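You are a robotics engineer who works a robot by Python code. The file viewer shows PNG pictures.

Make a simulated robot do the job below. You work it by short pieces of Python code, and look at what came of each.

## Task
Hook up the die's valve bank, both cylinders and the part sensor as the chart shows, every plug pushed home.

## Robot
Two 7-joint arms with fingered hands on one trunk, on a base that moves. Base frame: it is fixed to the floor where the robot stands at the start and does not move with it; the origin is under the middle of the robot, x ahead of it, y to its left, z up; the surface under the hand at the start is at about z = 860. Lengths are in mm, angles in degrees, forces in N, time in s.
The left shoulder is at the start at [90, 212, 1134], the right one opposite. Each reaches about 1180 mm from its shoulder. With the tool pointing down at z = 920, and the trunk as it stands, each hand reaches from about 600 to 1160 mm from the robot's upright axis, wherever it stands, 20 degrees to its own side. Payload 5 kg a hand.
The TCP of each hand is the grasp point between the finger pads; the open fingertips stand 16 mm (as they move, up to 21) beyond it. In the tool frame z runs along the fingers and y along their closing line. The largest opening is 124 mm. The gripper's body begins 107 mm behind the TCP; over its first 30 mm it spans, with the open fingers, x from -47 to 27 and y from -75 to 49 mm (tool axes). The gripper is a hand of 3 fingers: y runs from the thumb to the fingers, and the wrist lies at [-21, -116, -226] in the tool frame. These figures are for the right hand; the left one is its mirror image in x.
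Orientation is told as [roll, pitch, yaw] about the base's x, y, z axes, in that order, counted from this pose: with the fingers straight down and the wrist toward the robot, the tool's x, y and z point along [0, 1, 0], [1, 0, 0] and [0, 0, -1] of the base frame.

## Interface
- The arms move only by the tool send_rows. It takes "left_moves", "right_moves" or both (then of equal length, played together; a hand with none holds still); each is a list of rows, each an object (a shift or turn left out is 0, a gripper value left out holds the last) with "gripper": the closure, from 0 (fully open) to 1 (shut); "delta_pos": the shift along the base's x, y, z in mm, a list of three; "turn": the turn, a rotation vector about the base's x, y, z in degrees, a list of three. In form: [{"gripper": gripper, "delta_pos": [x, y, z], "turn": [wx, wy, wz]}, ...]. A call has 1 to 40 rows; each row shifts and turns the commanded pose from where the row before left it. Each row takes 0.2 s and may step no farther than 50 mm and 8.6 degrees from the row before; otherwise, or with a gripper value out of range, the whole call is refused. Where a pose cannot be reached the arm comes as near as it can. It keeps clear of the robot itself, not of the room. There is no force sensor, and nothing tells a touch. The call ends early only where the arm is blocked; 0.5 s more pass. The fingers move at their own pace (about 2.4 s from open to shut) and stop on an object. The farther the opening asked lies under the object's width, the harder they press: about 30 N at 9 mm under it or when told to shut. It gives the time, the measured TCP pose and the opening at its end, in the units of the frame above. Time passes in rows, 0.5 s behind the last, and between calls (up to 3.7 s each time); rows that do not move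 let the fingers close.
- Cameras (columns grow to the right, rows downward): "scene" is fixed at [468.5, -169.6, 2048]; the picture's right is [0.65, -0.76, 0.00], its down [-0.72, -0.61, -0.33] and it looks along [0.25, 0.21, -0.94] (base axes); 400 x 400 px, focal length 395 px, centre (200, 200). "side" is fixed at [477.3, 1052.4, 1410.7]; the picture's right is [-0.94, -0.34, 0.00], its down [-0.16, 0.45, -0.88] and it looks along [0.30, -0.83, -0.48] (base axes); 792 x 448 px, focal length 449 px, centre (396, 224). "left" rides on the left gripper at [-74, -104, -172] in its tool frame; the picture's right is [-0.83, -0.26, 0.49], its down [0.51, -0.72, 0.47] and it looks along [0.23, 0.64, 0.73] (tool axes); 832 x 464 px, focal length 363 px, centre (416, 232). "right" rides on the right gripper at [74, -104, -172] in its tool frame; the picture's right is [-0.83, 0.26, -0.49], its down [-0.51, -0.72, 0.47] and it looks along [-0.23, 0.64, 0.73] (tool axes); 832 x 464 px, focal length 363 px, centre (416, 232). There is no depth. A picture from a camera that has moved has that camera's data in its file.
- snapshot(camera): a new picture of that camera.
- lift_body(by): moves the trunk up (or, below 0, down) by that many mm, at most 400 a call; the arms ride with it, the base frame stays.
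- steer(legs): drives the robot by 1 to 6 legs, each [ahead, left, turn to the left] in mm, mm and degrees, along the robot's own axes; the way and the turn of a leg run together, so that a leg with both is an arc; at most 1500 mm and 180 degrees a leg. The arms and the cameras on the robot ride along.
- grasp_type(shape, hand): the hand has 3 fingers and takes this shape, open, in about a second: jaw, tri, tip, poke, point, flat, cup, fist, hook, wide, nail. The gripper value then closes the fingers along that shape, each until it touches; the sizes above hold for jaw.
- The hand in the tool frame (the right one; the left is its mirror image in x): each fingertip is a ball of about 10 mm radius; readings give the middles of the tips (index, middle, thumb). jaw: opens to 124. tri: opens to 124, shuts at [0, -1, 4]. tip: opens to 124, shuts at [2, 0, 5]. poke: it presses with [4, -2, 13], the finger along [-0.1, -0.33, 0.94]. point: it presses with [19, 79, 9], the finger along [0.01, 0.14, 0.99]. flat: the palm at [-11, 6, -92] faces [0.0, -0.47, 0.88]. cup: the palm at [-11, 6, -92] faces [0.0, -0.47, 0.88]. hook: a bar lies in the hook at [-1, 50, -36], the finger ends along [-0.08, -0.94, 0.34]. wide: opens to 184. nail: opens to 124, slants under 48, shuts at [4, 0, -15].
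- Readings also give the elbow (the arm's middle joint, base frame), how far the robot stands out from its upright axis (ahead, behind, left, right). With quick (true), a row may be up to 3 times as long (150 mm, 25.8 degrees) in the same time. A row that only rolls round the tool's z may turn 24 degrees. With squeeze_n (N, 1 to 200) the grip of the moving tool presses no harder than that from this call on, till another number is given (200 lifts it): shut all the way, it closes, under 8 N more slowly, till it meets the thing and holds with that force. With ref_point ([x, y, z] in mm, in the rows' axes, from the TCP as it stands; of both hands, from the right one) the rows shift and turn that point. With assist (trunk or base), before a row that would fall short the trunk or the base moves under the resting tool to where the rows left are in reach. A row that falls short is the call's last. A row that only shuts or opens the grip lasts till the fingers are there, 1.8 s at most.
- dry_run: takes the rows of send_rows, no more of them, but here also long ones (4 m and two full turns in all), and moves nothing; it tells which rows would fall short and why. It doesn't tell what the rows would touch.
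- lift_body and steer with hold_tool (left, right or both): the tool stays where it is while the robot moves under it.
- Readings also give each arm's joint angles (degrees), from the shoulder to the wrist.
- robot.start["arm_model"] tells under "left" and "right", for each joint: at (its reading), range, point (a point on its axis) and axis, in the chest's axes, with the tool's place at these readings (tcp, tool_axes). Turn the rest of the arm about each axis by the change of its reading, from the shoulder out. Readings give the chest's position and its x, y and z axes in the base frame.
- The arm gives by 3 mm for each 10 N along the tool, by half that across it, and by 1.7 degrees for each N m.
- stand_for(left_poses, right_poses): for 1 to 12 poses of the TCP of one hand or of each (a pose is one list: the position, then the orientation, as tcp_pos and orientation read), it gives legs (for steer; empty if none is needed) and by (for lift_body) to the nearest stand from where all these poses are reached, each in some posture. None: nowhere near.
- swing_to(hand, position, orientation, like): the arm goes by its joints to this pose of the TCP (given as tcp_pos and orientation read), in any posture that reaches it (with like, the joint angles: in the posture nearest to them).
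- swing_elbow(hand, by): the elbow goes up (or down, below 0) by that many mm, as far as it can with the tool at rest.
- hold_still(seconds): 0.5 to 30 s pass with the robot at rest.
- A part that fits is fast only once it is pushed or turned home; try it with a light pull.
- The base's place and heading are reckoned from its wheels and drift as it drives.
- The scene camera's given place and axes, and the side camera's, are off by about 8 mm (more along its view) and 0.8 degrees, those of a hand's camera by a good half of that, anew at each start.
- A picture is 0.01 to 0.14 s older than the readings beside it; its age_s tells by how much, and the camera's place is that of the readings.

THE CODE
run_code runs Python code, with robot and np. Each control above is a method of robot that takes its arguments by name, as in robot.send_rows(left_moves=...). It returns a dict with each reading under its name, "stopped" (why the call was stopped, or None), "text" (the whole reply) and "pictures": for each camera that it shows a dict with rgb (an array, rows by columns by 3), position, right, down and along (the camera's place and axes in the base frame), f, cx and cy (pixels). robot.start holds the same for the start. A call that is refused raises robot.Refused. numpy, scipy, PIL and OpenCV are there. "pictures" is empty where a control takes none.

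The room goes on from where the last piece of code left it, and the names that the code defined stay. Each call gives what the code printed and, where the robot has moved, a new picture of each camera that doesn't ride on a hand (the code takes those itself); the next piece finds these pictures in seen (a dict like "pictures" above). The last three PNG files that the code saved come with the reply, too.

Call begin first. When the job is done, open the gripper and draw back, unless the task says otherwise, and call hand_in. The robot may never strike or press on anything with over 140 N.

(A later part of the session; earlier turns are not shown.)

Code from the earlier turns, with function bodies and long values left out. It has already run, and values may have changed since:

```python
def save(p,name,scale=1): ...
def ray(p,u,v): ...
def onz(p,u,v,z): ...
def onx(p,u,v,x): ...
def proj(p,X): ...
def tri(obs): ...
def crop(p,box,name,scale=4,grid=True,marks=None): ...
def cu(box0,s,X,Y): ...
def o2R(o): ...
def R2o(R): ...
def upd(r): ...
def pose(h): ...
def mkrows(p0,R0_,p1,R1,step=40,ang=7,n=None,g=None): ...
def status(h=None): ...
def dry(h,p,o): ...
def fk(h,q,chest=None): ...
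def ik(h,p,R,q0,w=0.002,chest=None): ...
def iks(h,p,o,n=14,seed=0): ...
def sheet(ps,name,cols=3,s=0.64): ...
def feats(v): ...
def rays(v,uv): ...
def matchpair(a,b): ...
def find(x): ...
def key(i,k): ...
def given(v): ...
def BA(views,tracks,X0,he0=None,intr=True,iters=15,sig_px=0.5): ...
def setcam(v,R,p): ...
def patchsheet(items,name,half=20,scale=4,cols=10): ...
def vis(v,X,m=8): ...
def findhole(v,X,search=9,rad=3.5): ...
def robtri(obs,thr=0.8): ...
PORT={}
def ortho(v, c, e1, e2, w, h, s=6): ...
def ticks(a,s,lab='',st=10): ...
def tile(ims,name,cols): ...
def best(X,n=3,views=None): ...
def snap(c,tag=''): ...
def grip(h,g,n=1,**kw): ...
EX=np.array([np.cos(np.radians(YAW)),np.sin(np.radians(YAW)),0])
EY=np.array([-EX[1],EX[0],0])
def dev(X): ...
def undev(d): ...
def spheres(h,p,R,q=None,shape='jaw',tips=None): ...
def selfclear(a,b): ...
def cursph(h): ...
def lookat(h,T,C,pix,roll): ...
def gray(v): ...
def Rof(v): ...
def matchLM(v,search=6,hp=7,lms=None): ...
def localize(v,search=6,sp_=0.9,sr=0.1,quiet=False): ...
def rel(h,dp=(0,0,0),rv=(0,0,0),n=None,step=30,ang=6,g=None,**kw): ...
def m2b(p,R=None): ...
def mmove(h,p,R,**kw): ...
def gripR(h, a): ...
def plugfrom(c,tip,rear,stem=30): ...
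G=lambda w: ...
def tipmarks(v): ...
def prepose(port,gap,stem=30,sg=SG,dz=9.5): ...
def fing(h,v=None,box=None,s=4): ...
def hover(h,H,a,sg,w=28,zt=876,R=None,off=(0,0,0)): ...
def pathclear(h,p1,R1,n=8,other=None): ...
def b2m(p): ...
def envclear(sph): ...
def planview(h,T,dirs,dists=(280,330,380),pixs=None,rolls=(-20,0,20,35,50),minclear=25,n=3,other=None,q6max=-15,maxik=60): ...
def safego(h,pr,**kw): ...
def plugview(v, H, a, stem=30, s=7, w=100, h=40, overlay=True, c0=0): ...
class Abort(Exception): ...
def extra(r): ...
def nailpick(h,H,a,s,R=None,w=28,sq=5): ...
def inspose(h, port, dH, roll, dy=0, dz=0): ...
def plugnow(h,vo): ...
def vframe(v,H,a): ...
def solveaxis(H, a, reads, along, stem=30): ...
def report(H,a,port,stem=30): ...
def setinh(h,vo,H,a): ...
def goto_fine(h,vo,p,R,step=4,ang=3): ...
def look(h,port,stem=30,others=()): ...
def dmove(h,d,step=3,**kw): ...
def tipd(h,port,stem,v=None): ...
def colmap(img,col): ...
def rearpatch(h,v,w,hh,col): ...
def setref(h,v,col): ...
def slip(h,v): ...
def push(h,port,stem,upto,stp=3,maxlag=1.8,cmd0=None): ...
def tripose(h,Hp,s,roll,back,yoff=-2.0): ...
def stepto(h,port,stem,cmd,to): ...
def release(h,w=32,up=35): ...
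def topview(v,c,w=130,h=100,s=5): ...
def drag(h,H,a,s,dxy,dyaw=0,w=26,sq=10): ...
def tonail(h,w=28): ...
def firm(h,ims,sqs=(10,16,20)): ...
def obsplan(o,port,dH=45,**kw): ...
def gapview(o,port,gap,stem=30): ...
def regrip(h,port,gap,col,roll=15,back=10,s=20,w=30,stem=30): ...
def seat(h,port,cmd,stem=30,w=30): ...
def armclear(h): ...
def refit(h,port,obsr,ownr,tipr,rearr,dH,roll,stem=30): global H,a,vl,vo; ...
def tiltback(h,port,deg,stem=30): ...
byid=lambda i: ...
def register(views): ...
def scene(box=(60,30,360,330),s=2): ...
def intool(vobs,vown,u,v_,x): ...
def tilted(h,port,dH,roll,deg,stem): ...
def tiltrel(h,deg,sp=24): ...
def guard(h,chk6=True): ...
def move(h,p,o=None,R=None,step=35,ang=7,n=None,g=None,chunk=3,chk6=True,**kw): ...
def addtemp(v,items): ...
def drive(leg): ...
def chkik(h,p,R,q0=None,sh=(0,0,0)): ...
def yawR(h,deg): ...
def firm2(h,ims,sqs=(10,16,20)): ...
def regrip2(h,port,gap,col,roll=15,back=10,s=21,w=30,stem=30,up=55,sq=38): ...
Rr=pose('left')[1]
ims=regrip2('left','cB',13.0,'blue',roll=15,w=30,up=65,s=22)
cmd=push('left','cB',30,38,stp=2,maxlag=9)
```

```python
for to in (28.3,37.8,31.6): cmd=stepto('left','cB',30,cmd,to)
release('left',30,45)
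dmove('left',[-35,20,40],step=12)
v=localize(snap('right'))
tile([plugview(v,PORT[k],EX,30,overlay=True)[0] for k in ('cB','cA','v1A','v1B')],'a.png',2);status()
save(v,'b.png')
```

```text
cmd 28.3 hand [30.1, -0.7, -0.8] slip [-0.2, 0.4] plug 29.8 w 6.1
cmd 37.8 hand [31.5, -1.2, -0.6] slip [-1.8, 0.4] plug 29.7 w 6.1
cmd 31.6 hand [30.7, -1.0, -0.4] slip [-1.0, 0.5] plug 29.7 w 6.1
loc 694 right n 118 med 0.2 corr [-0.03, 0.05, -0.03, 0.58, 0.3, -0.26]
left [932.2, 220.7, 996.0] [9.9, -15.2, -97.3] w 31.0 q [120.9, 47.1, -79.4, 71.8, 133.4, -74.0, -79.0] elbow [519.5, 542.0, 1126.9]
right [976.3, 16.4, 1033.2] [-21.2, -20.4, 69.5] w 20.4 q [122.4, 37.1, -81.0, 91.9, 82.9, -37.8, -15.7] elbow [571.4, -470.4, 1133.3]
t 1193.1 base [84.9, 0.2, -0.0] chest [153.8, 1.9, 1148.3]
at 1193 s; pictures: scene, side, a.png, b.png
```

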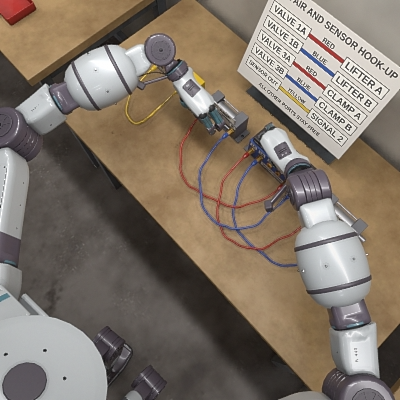

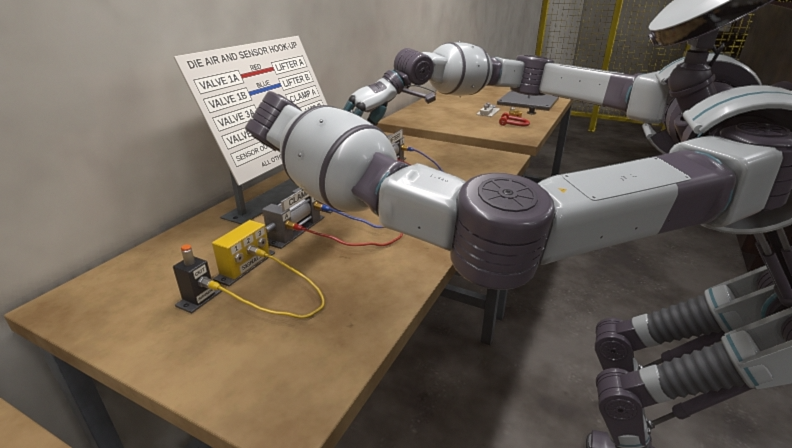

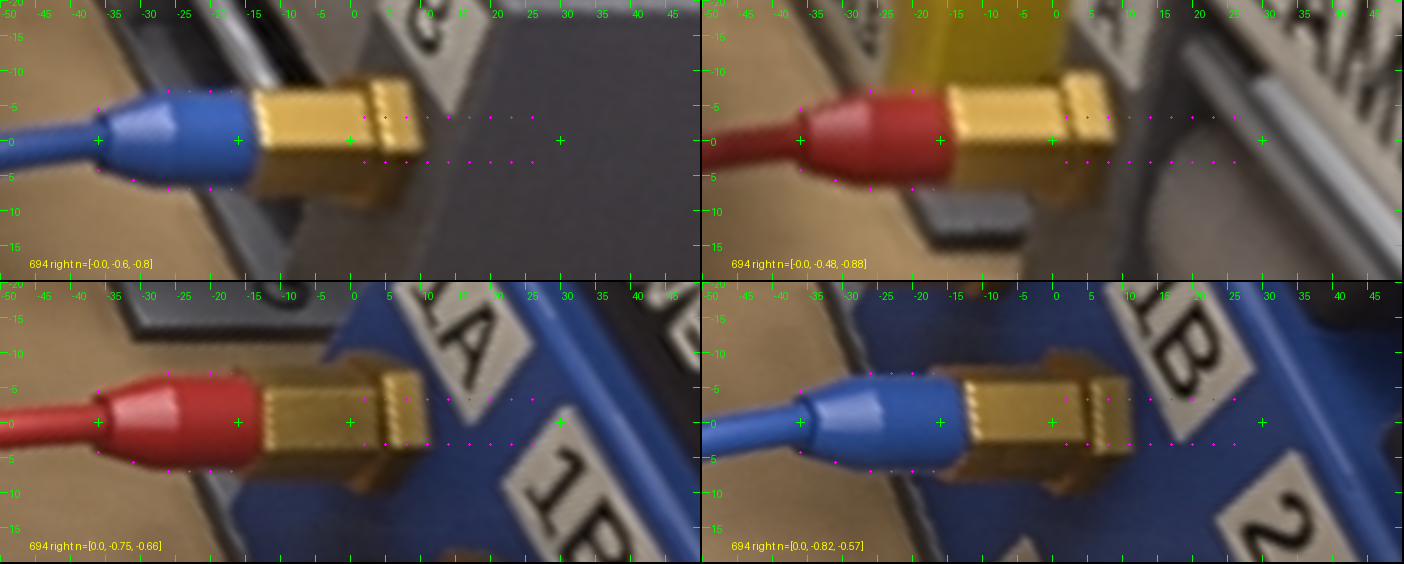

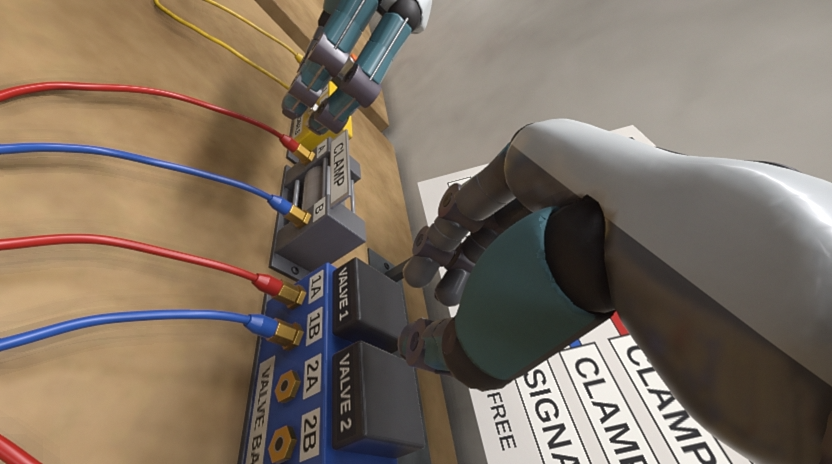

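```python
p,R=pose('right')
print(safego('right',(p-EY*265+[0,0,10],R)))
v1=localize(snap('right'))
p,R=pose('right')
print(safego('right',(p-EY*200,R)))
v2=localize(snap('right'))
ims=[plugview(v1,PORT[k],EX,30,overlay=False)[0] for k in ('v3A','v3B')]+[plugview(v2,PORT[k],EX,30,overlay=False)[0] for k in ('lA','lB')]
tile(ims,'a.png',2);status()
print(dev(PORT['s2']),dev(PORT['out']))
c1=obsplan('left','s2',dH=20,dirs=[(65,45),(70,45),(75,45),(60,50)],dists=(330,360),n=4)
```

```text
True
loc 695 right n 138 med 0.15 corr [0.02, -0.06, 0.04, -0.22, -0.41, -1.66]
True
loc 696 right n 82 med 0.15 corr [-0.01, -0.03, -0.03, 0.33, -0.3, -0.94]
left [931.2, 220.5, 996.6] [9.8, -15.2, -97.3] w 31.0 q [121.3, 47.0, -79.5, 71.7, 133.6, -74.1, -78.9] elbow [523.6, 538.4, 1125.9]
right [917.6, -445.0, 1043.9] [-21.2, -20.4, 69.6] w 20.4 q [109.9, 69.3, -62.2, 82.6, 123.8, -57.3, -69.4] elbow [367.0, -646.3, 1104.0]
t 1198.0 base [84.9, 0.2, -0.0] chest [153.2, 1.2, 1147.2]
[  0.  322.9 909.4] [ -0.1 447.5 909.5]
0 (60, 50, 330, (720, 300), 10) [1079.  589. 1016.] [-11. -16. -22.] [127.  37. -79.   9. 127. -70. -55.] [ 26. 764.] path (23, 611, np.float64(0.05))
1 (60, 50, 360, (720, 300), 0) [1057.  620. 1024.] [-15. -12. -13.] [129.  43. -86.  18. 128. -67. -42.] [ 93. 787.] path (33, 614, np.float64(0.0))
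at 1198 s; pictures: scene, side, a.png
```

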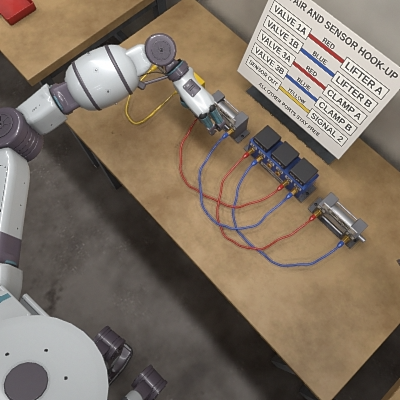

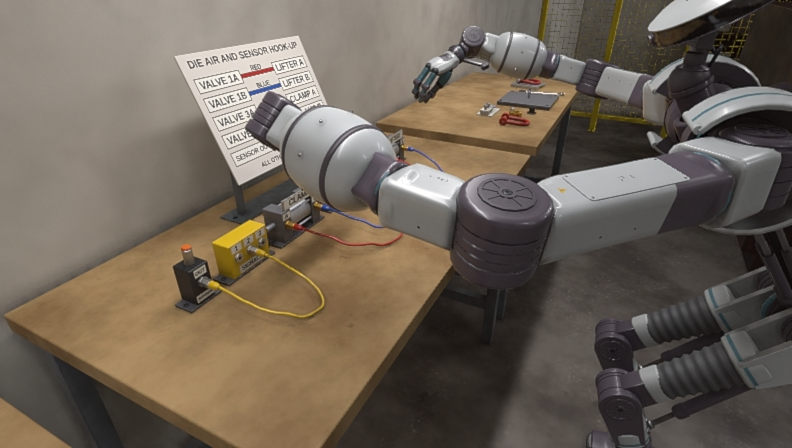

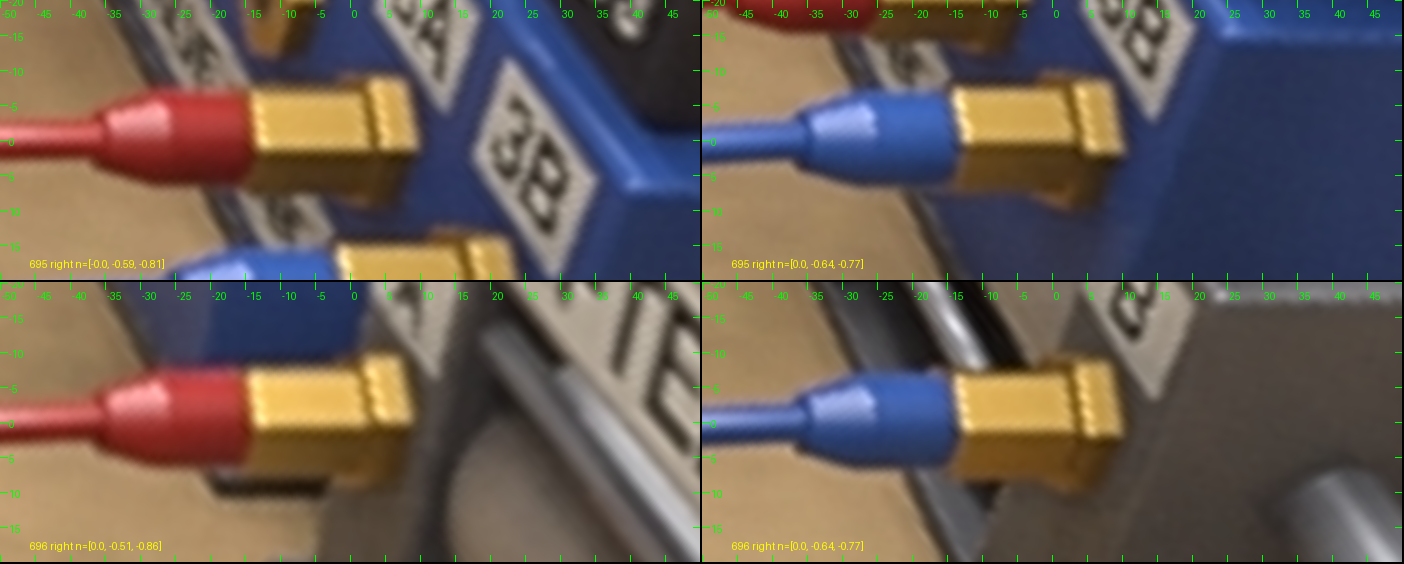

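```python
move('left',[900,330,1040],[5,-8,-70])
tp=(np.array([940,640,1030.]),o2R([0,0,-35]))
print(pathclear('left',*tp))
print(safego('left',tp))
v=localize(snap('left'))
tile([plugview(v,PORT[k],EX,18,overlay=False)[0] for k in ('s2','out')],'a.png',2);save(v,'b.png');status()
```

```text
(92, 705, np.float64(0.0), array([133.,  61., -88.,  51., 114., -74., -46.]))
True
loc 697 left n 58 med 0.08 corr [0.0, 0.09, 0.0, -0.31, -0.1, -1.72]
left [941.6, 641.0, 1030.6] [-0.2, -0.2, -35.1] w 30.9 q [132.0, 60.2, -87.5, 49.8, 113.6, -74.1, -47.0] elbow [435.3, 611.6, 1179.6]
right [918.3, -445.5, 1043.3] [-21.2, -20.2, 69.5] w 20.4 q [110.4, 69.3, -63.3, 82.6, 124.0, -56.9, -69.5] elbow [367.3, -644.4, 1107.9]
t 1203.4 base [84.9, 0.2, -0.0] chest [154.2, 2.2, 1147.9]
at 1203 s; pictures: scene, side, a.png, b.png
```

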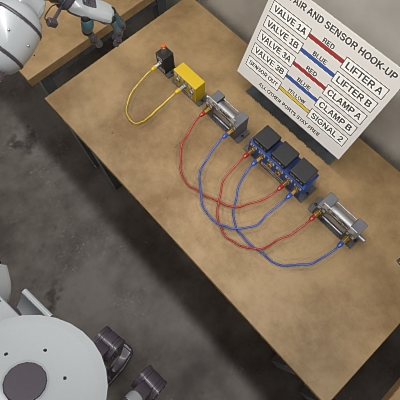

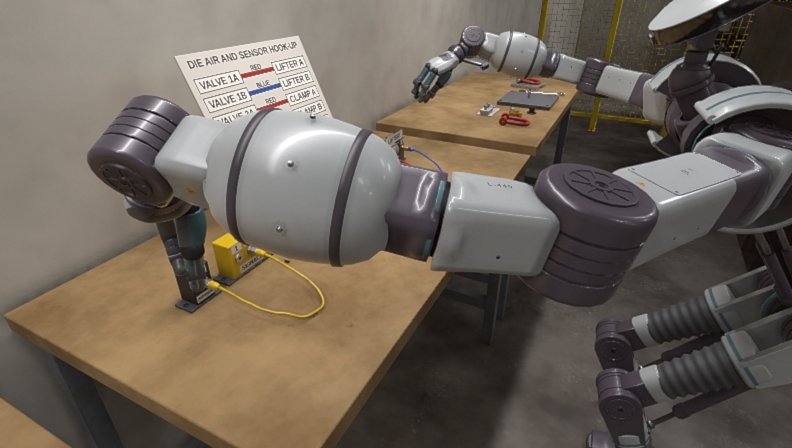

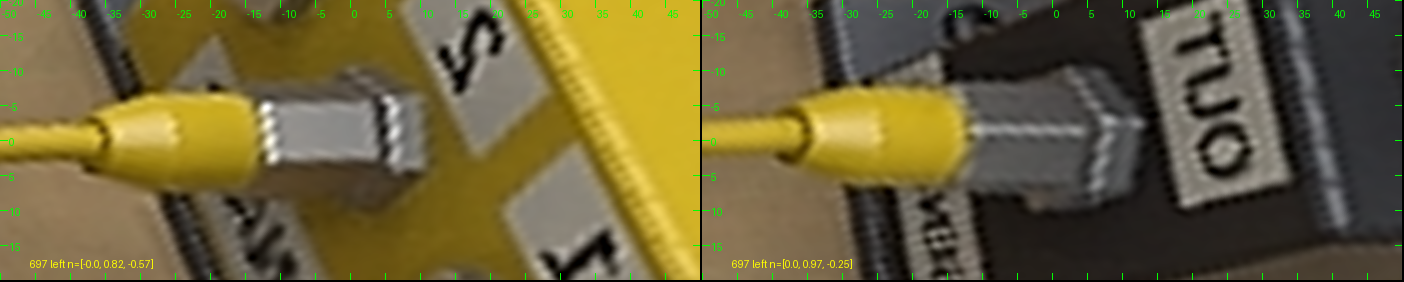

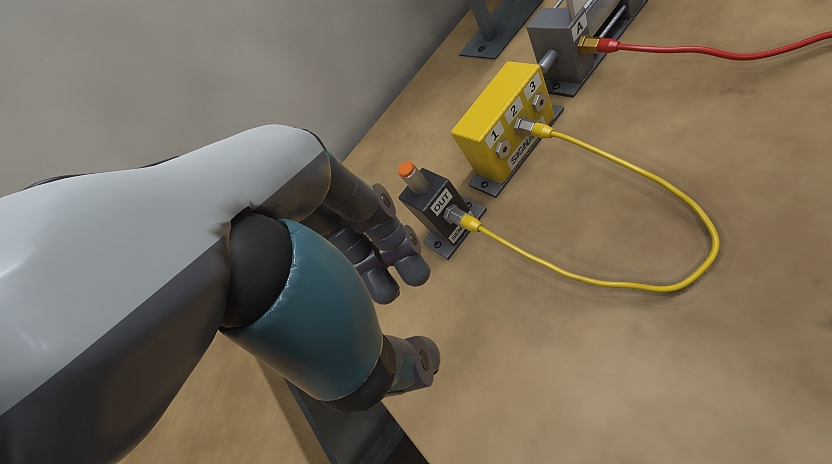

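```python
for h,p,o in (('left',[720,400,1090],[0,0,-30]),('right',[720,-400,1090],[0,0,30])):
    print(pathclear(h,np.array(p,float),o2R(o)));print(safego(h,(np.array(p,float),o2R(o))))
    grip(h,0,2)
upd(robot.hold_still(seconds=5));status()
sc=robot.snapshot(camera='scene')['pictures']['scene'];crop(sc,(110,0,400,290),'a.png',4,False)
vl=localize(snap('left'));vr=localize(snap('right'));sheet([vl,vr],'b.png',cols=1,s=1.2)
```

```text
(114, 760, np.float64(0.0), array([141.,  82., -86., 115.,  99., -71.,   4.]))
True
(140, 684, np.float64(0.0), array([123.,  82., -66., 114.,  97., -74.,   4.]))
True
left [719.8, 399.0, 1089.4] [0.5, 0.2, -29.9] w 122.2 q [137.3, 81.9, -81.2, 114.9, 97.8, -72.6, 5.0] elbow [268.6, 680.4, 1163.4]
right [720.5, -399.8, 1091.7] [-0.1, -0.1, 29.7] w 116.6 q [121.3, 81.5, -63.7, 114.3, 96.7, -74.8, 4.8] elbow [275.7, -679.3, 1147.5]
t 1224.2 base [84.9, 0.2, -0.0] chest [154.2, 1.4, 1145.6]
loc 698 left n 160 med 0.06 corr [-0.03, 0.03, 0.02, 0.48, -0.34, -0.31]
loc 699 right n 111 med 0.14 corr [-0.03, 0.03, -0.09, 0.7, 0.13, -0.76]
at 1226 s; pictures: scene, side, a.png, b.png
```

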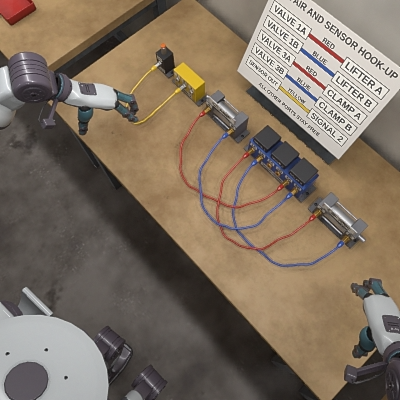

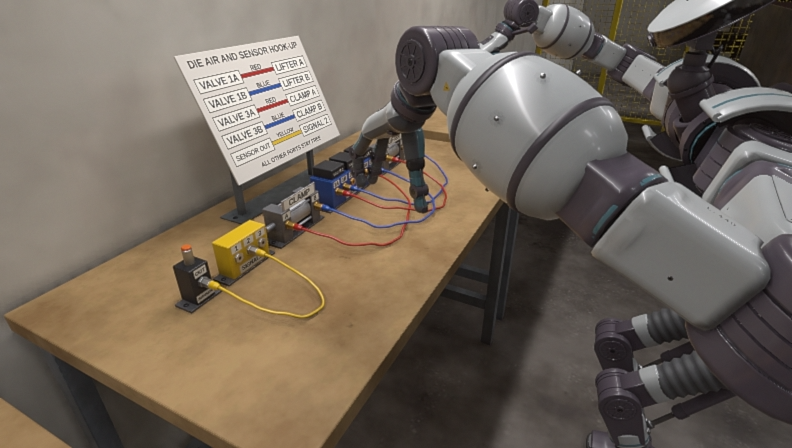

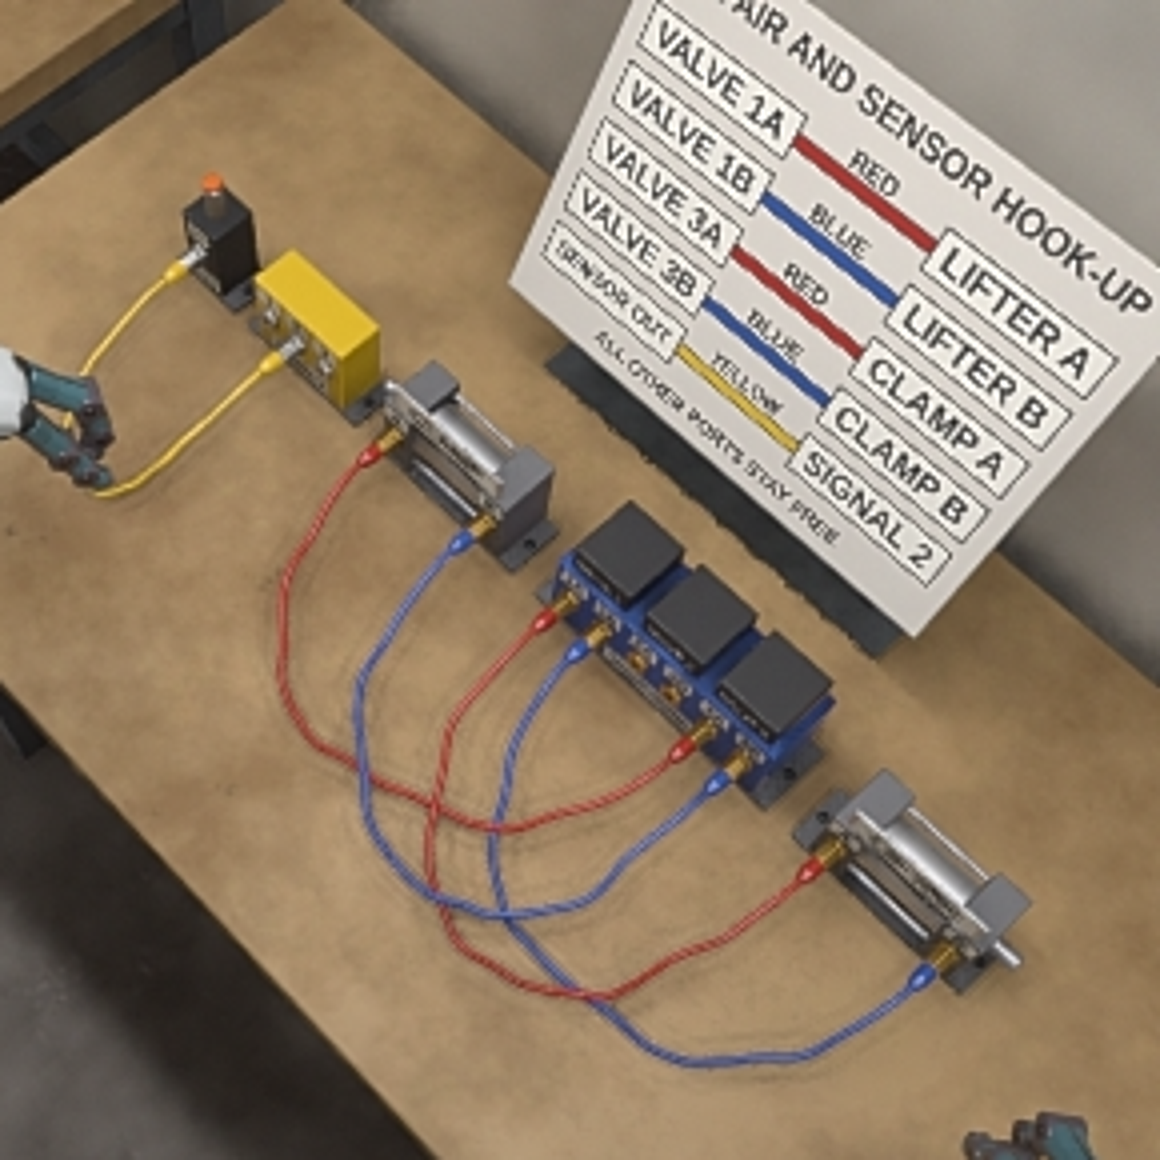

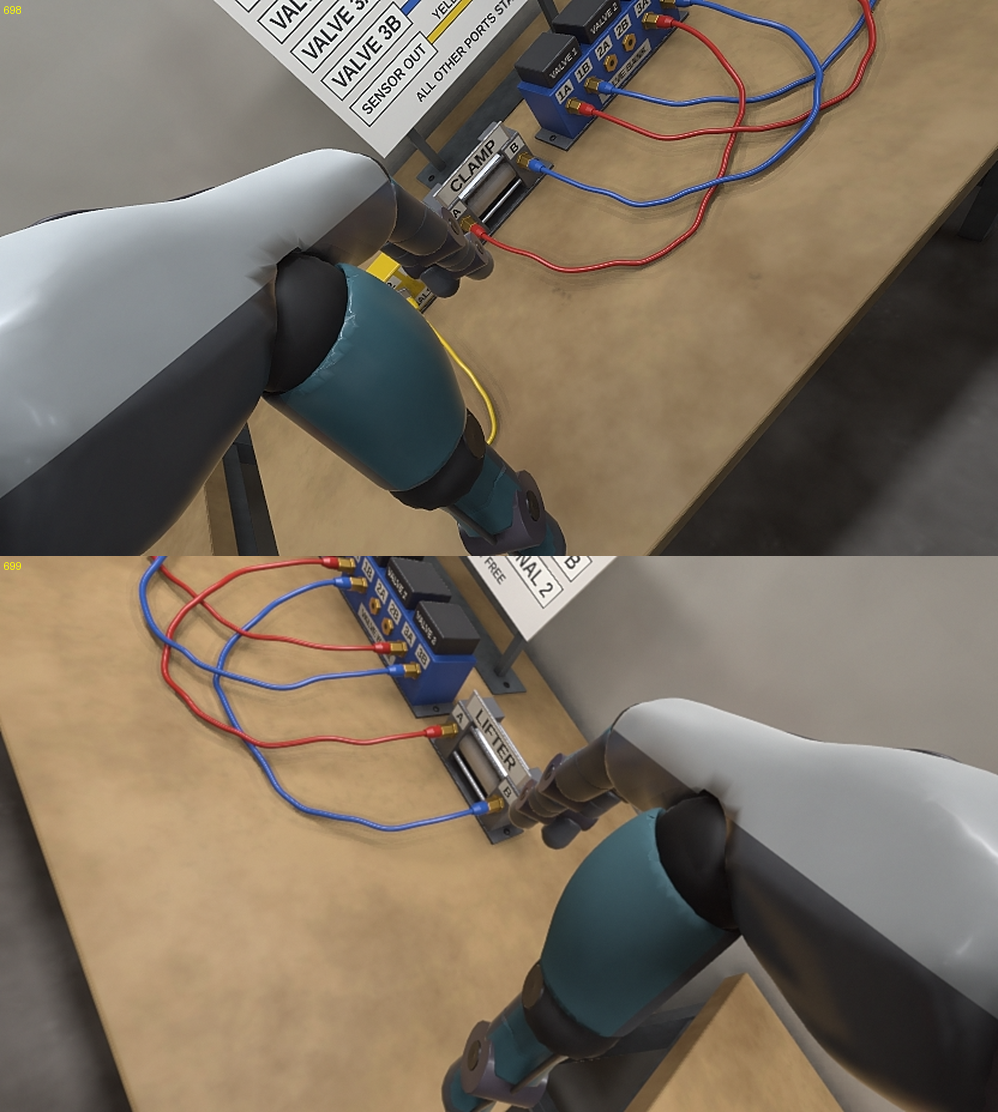

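Request:
hand_in()

```text
Handed in.
```

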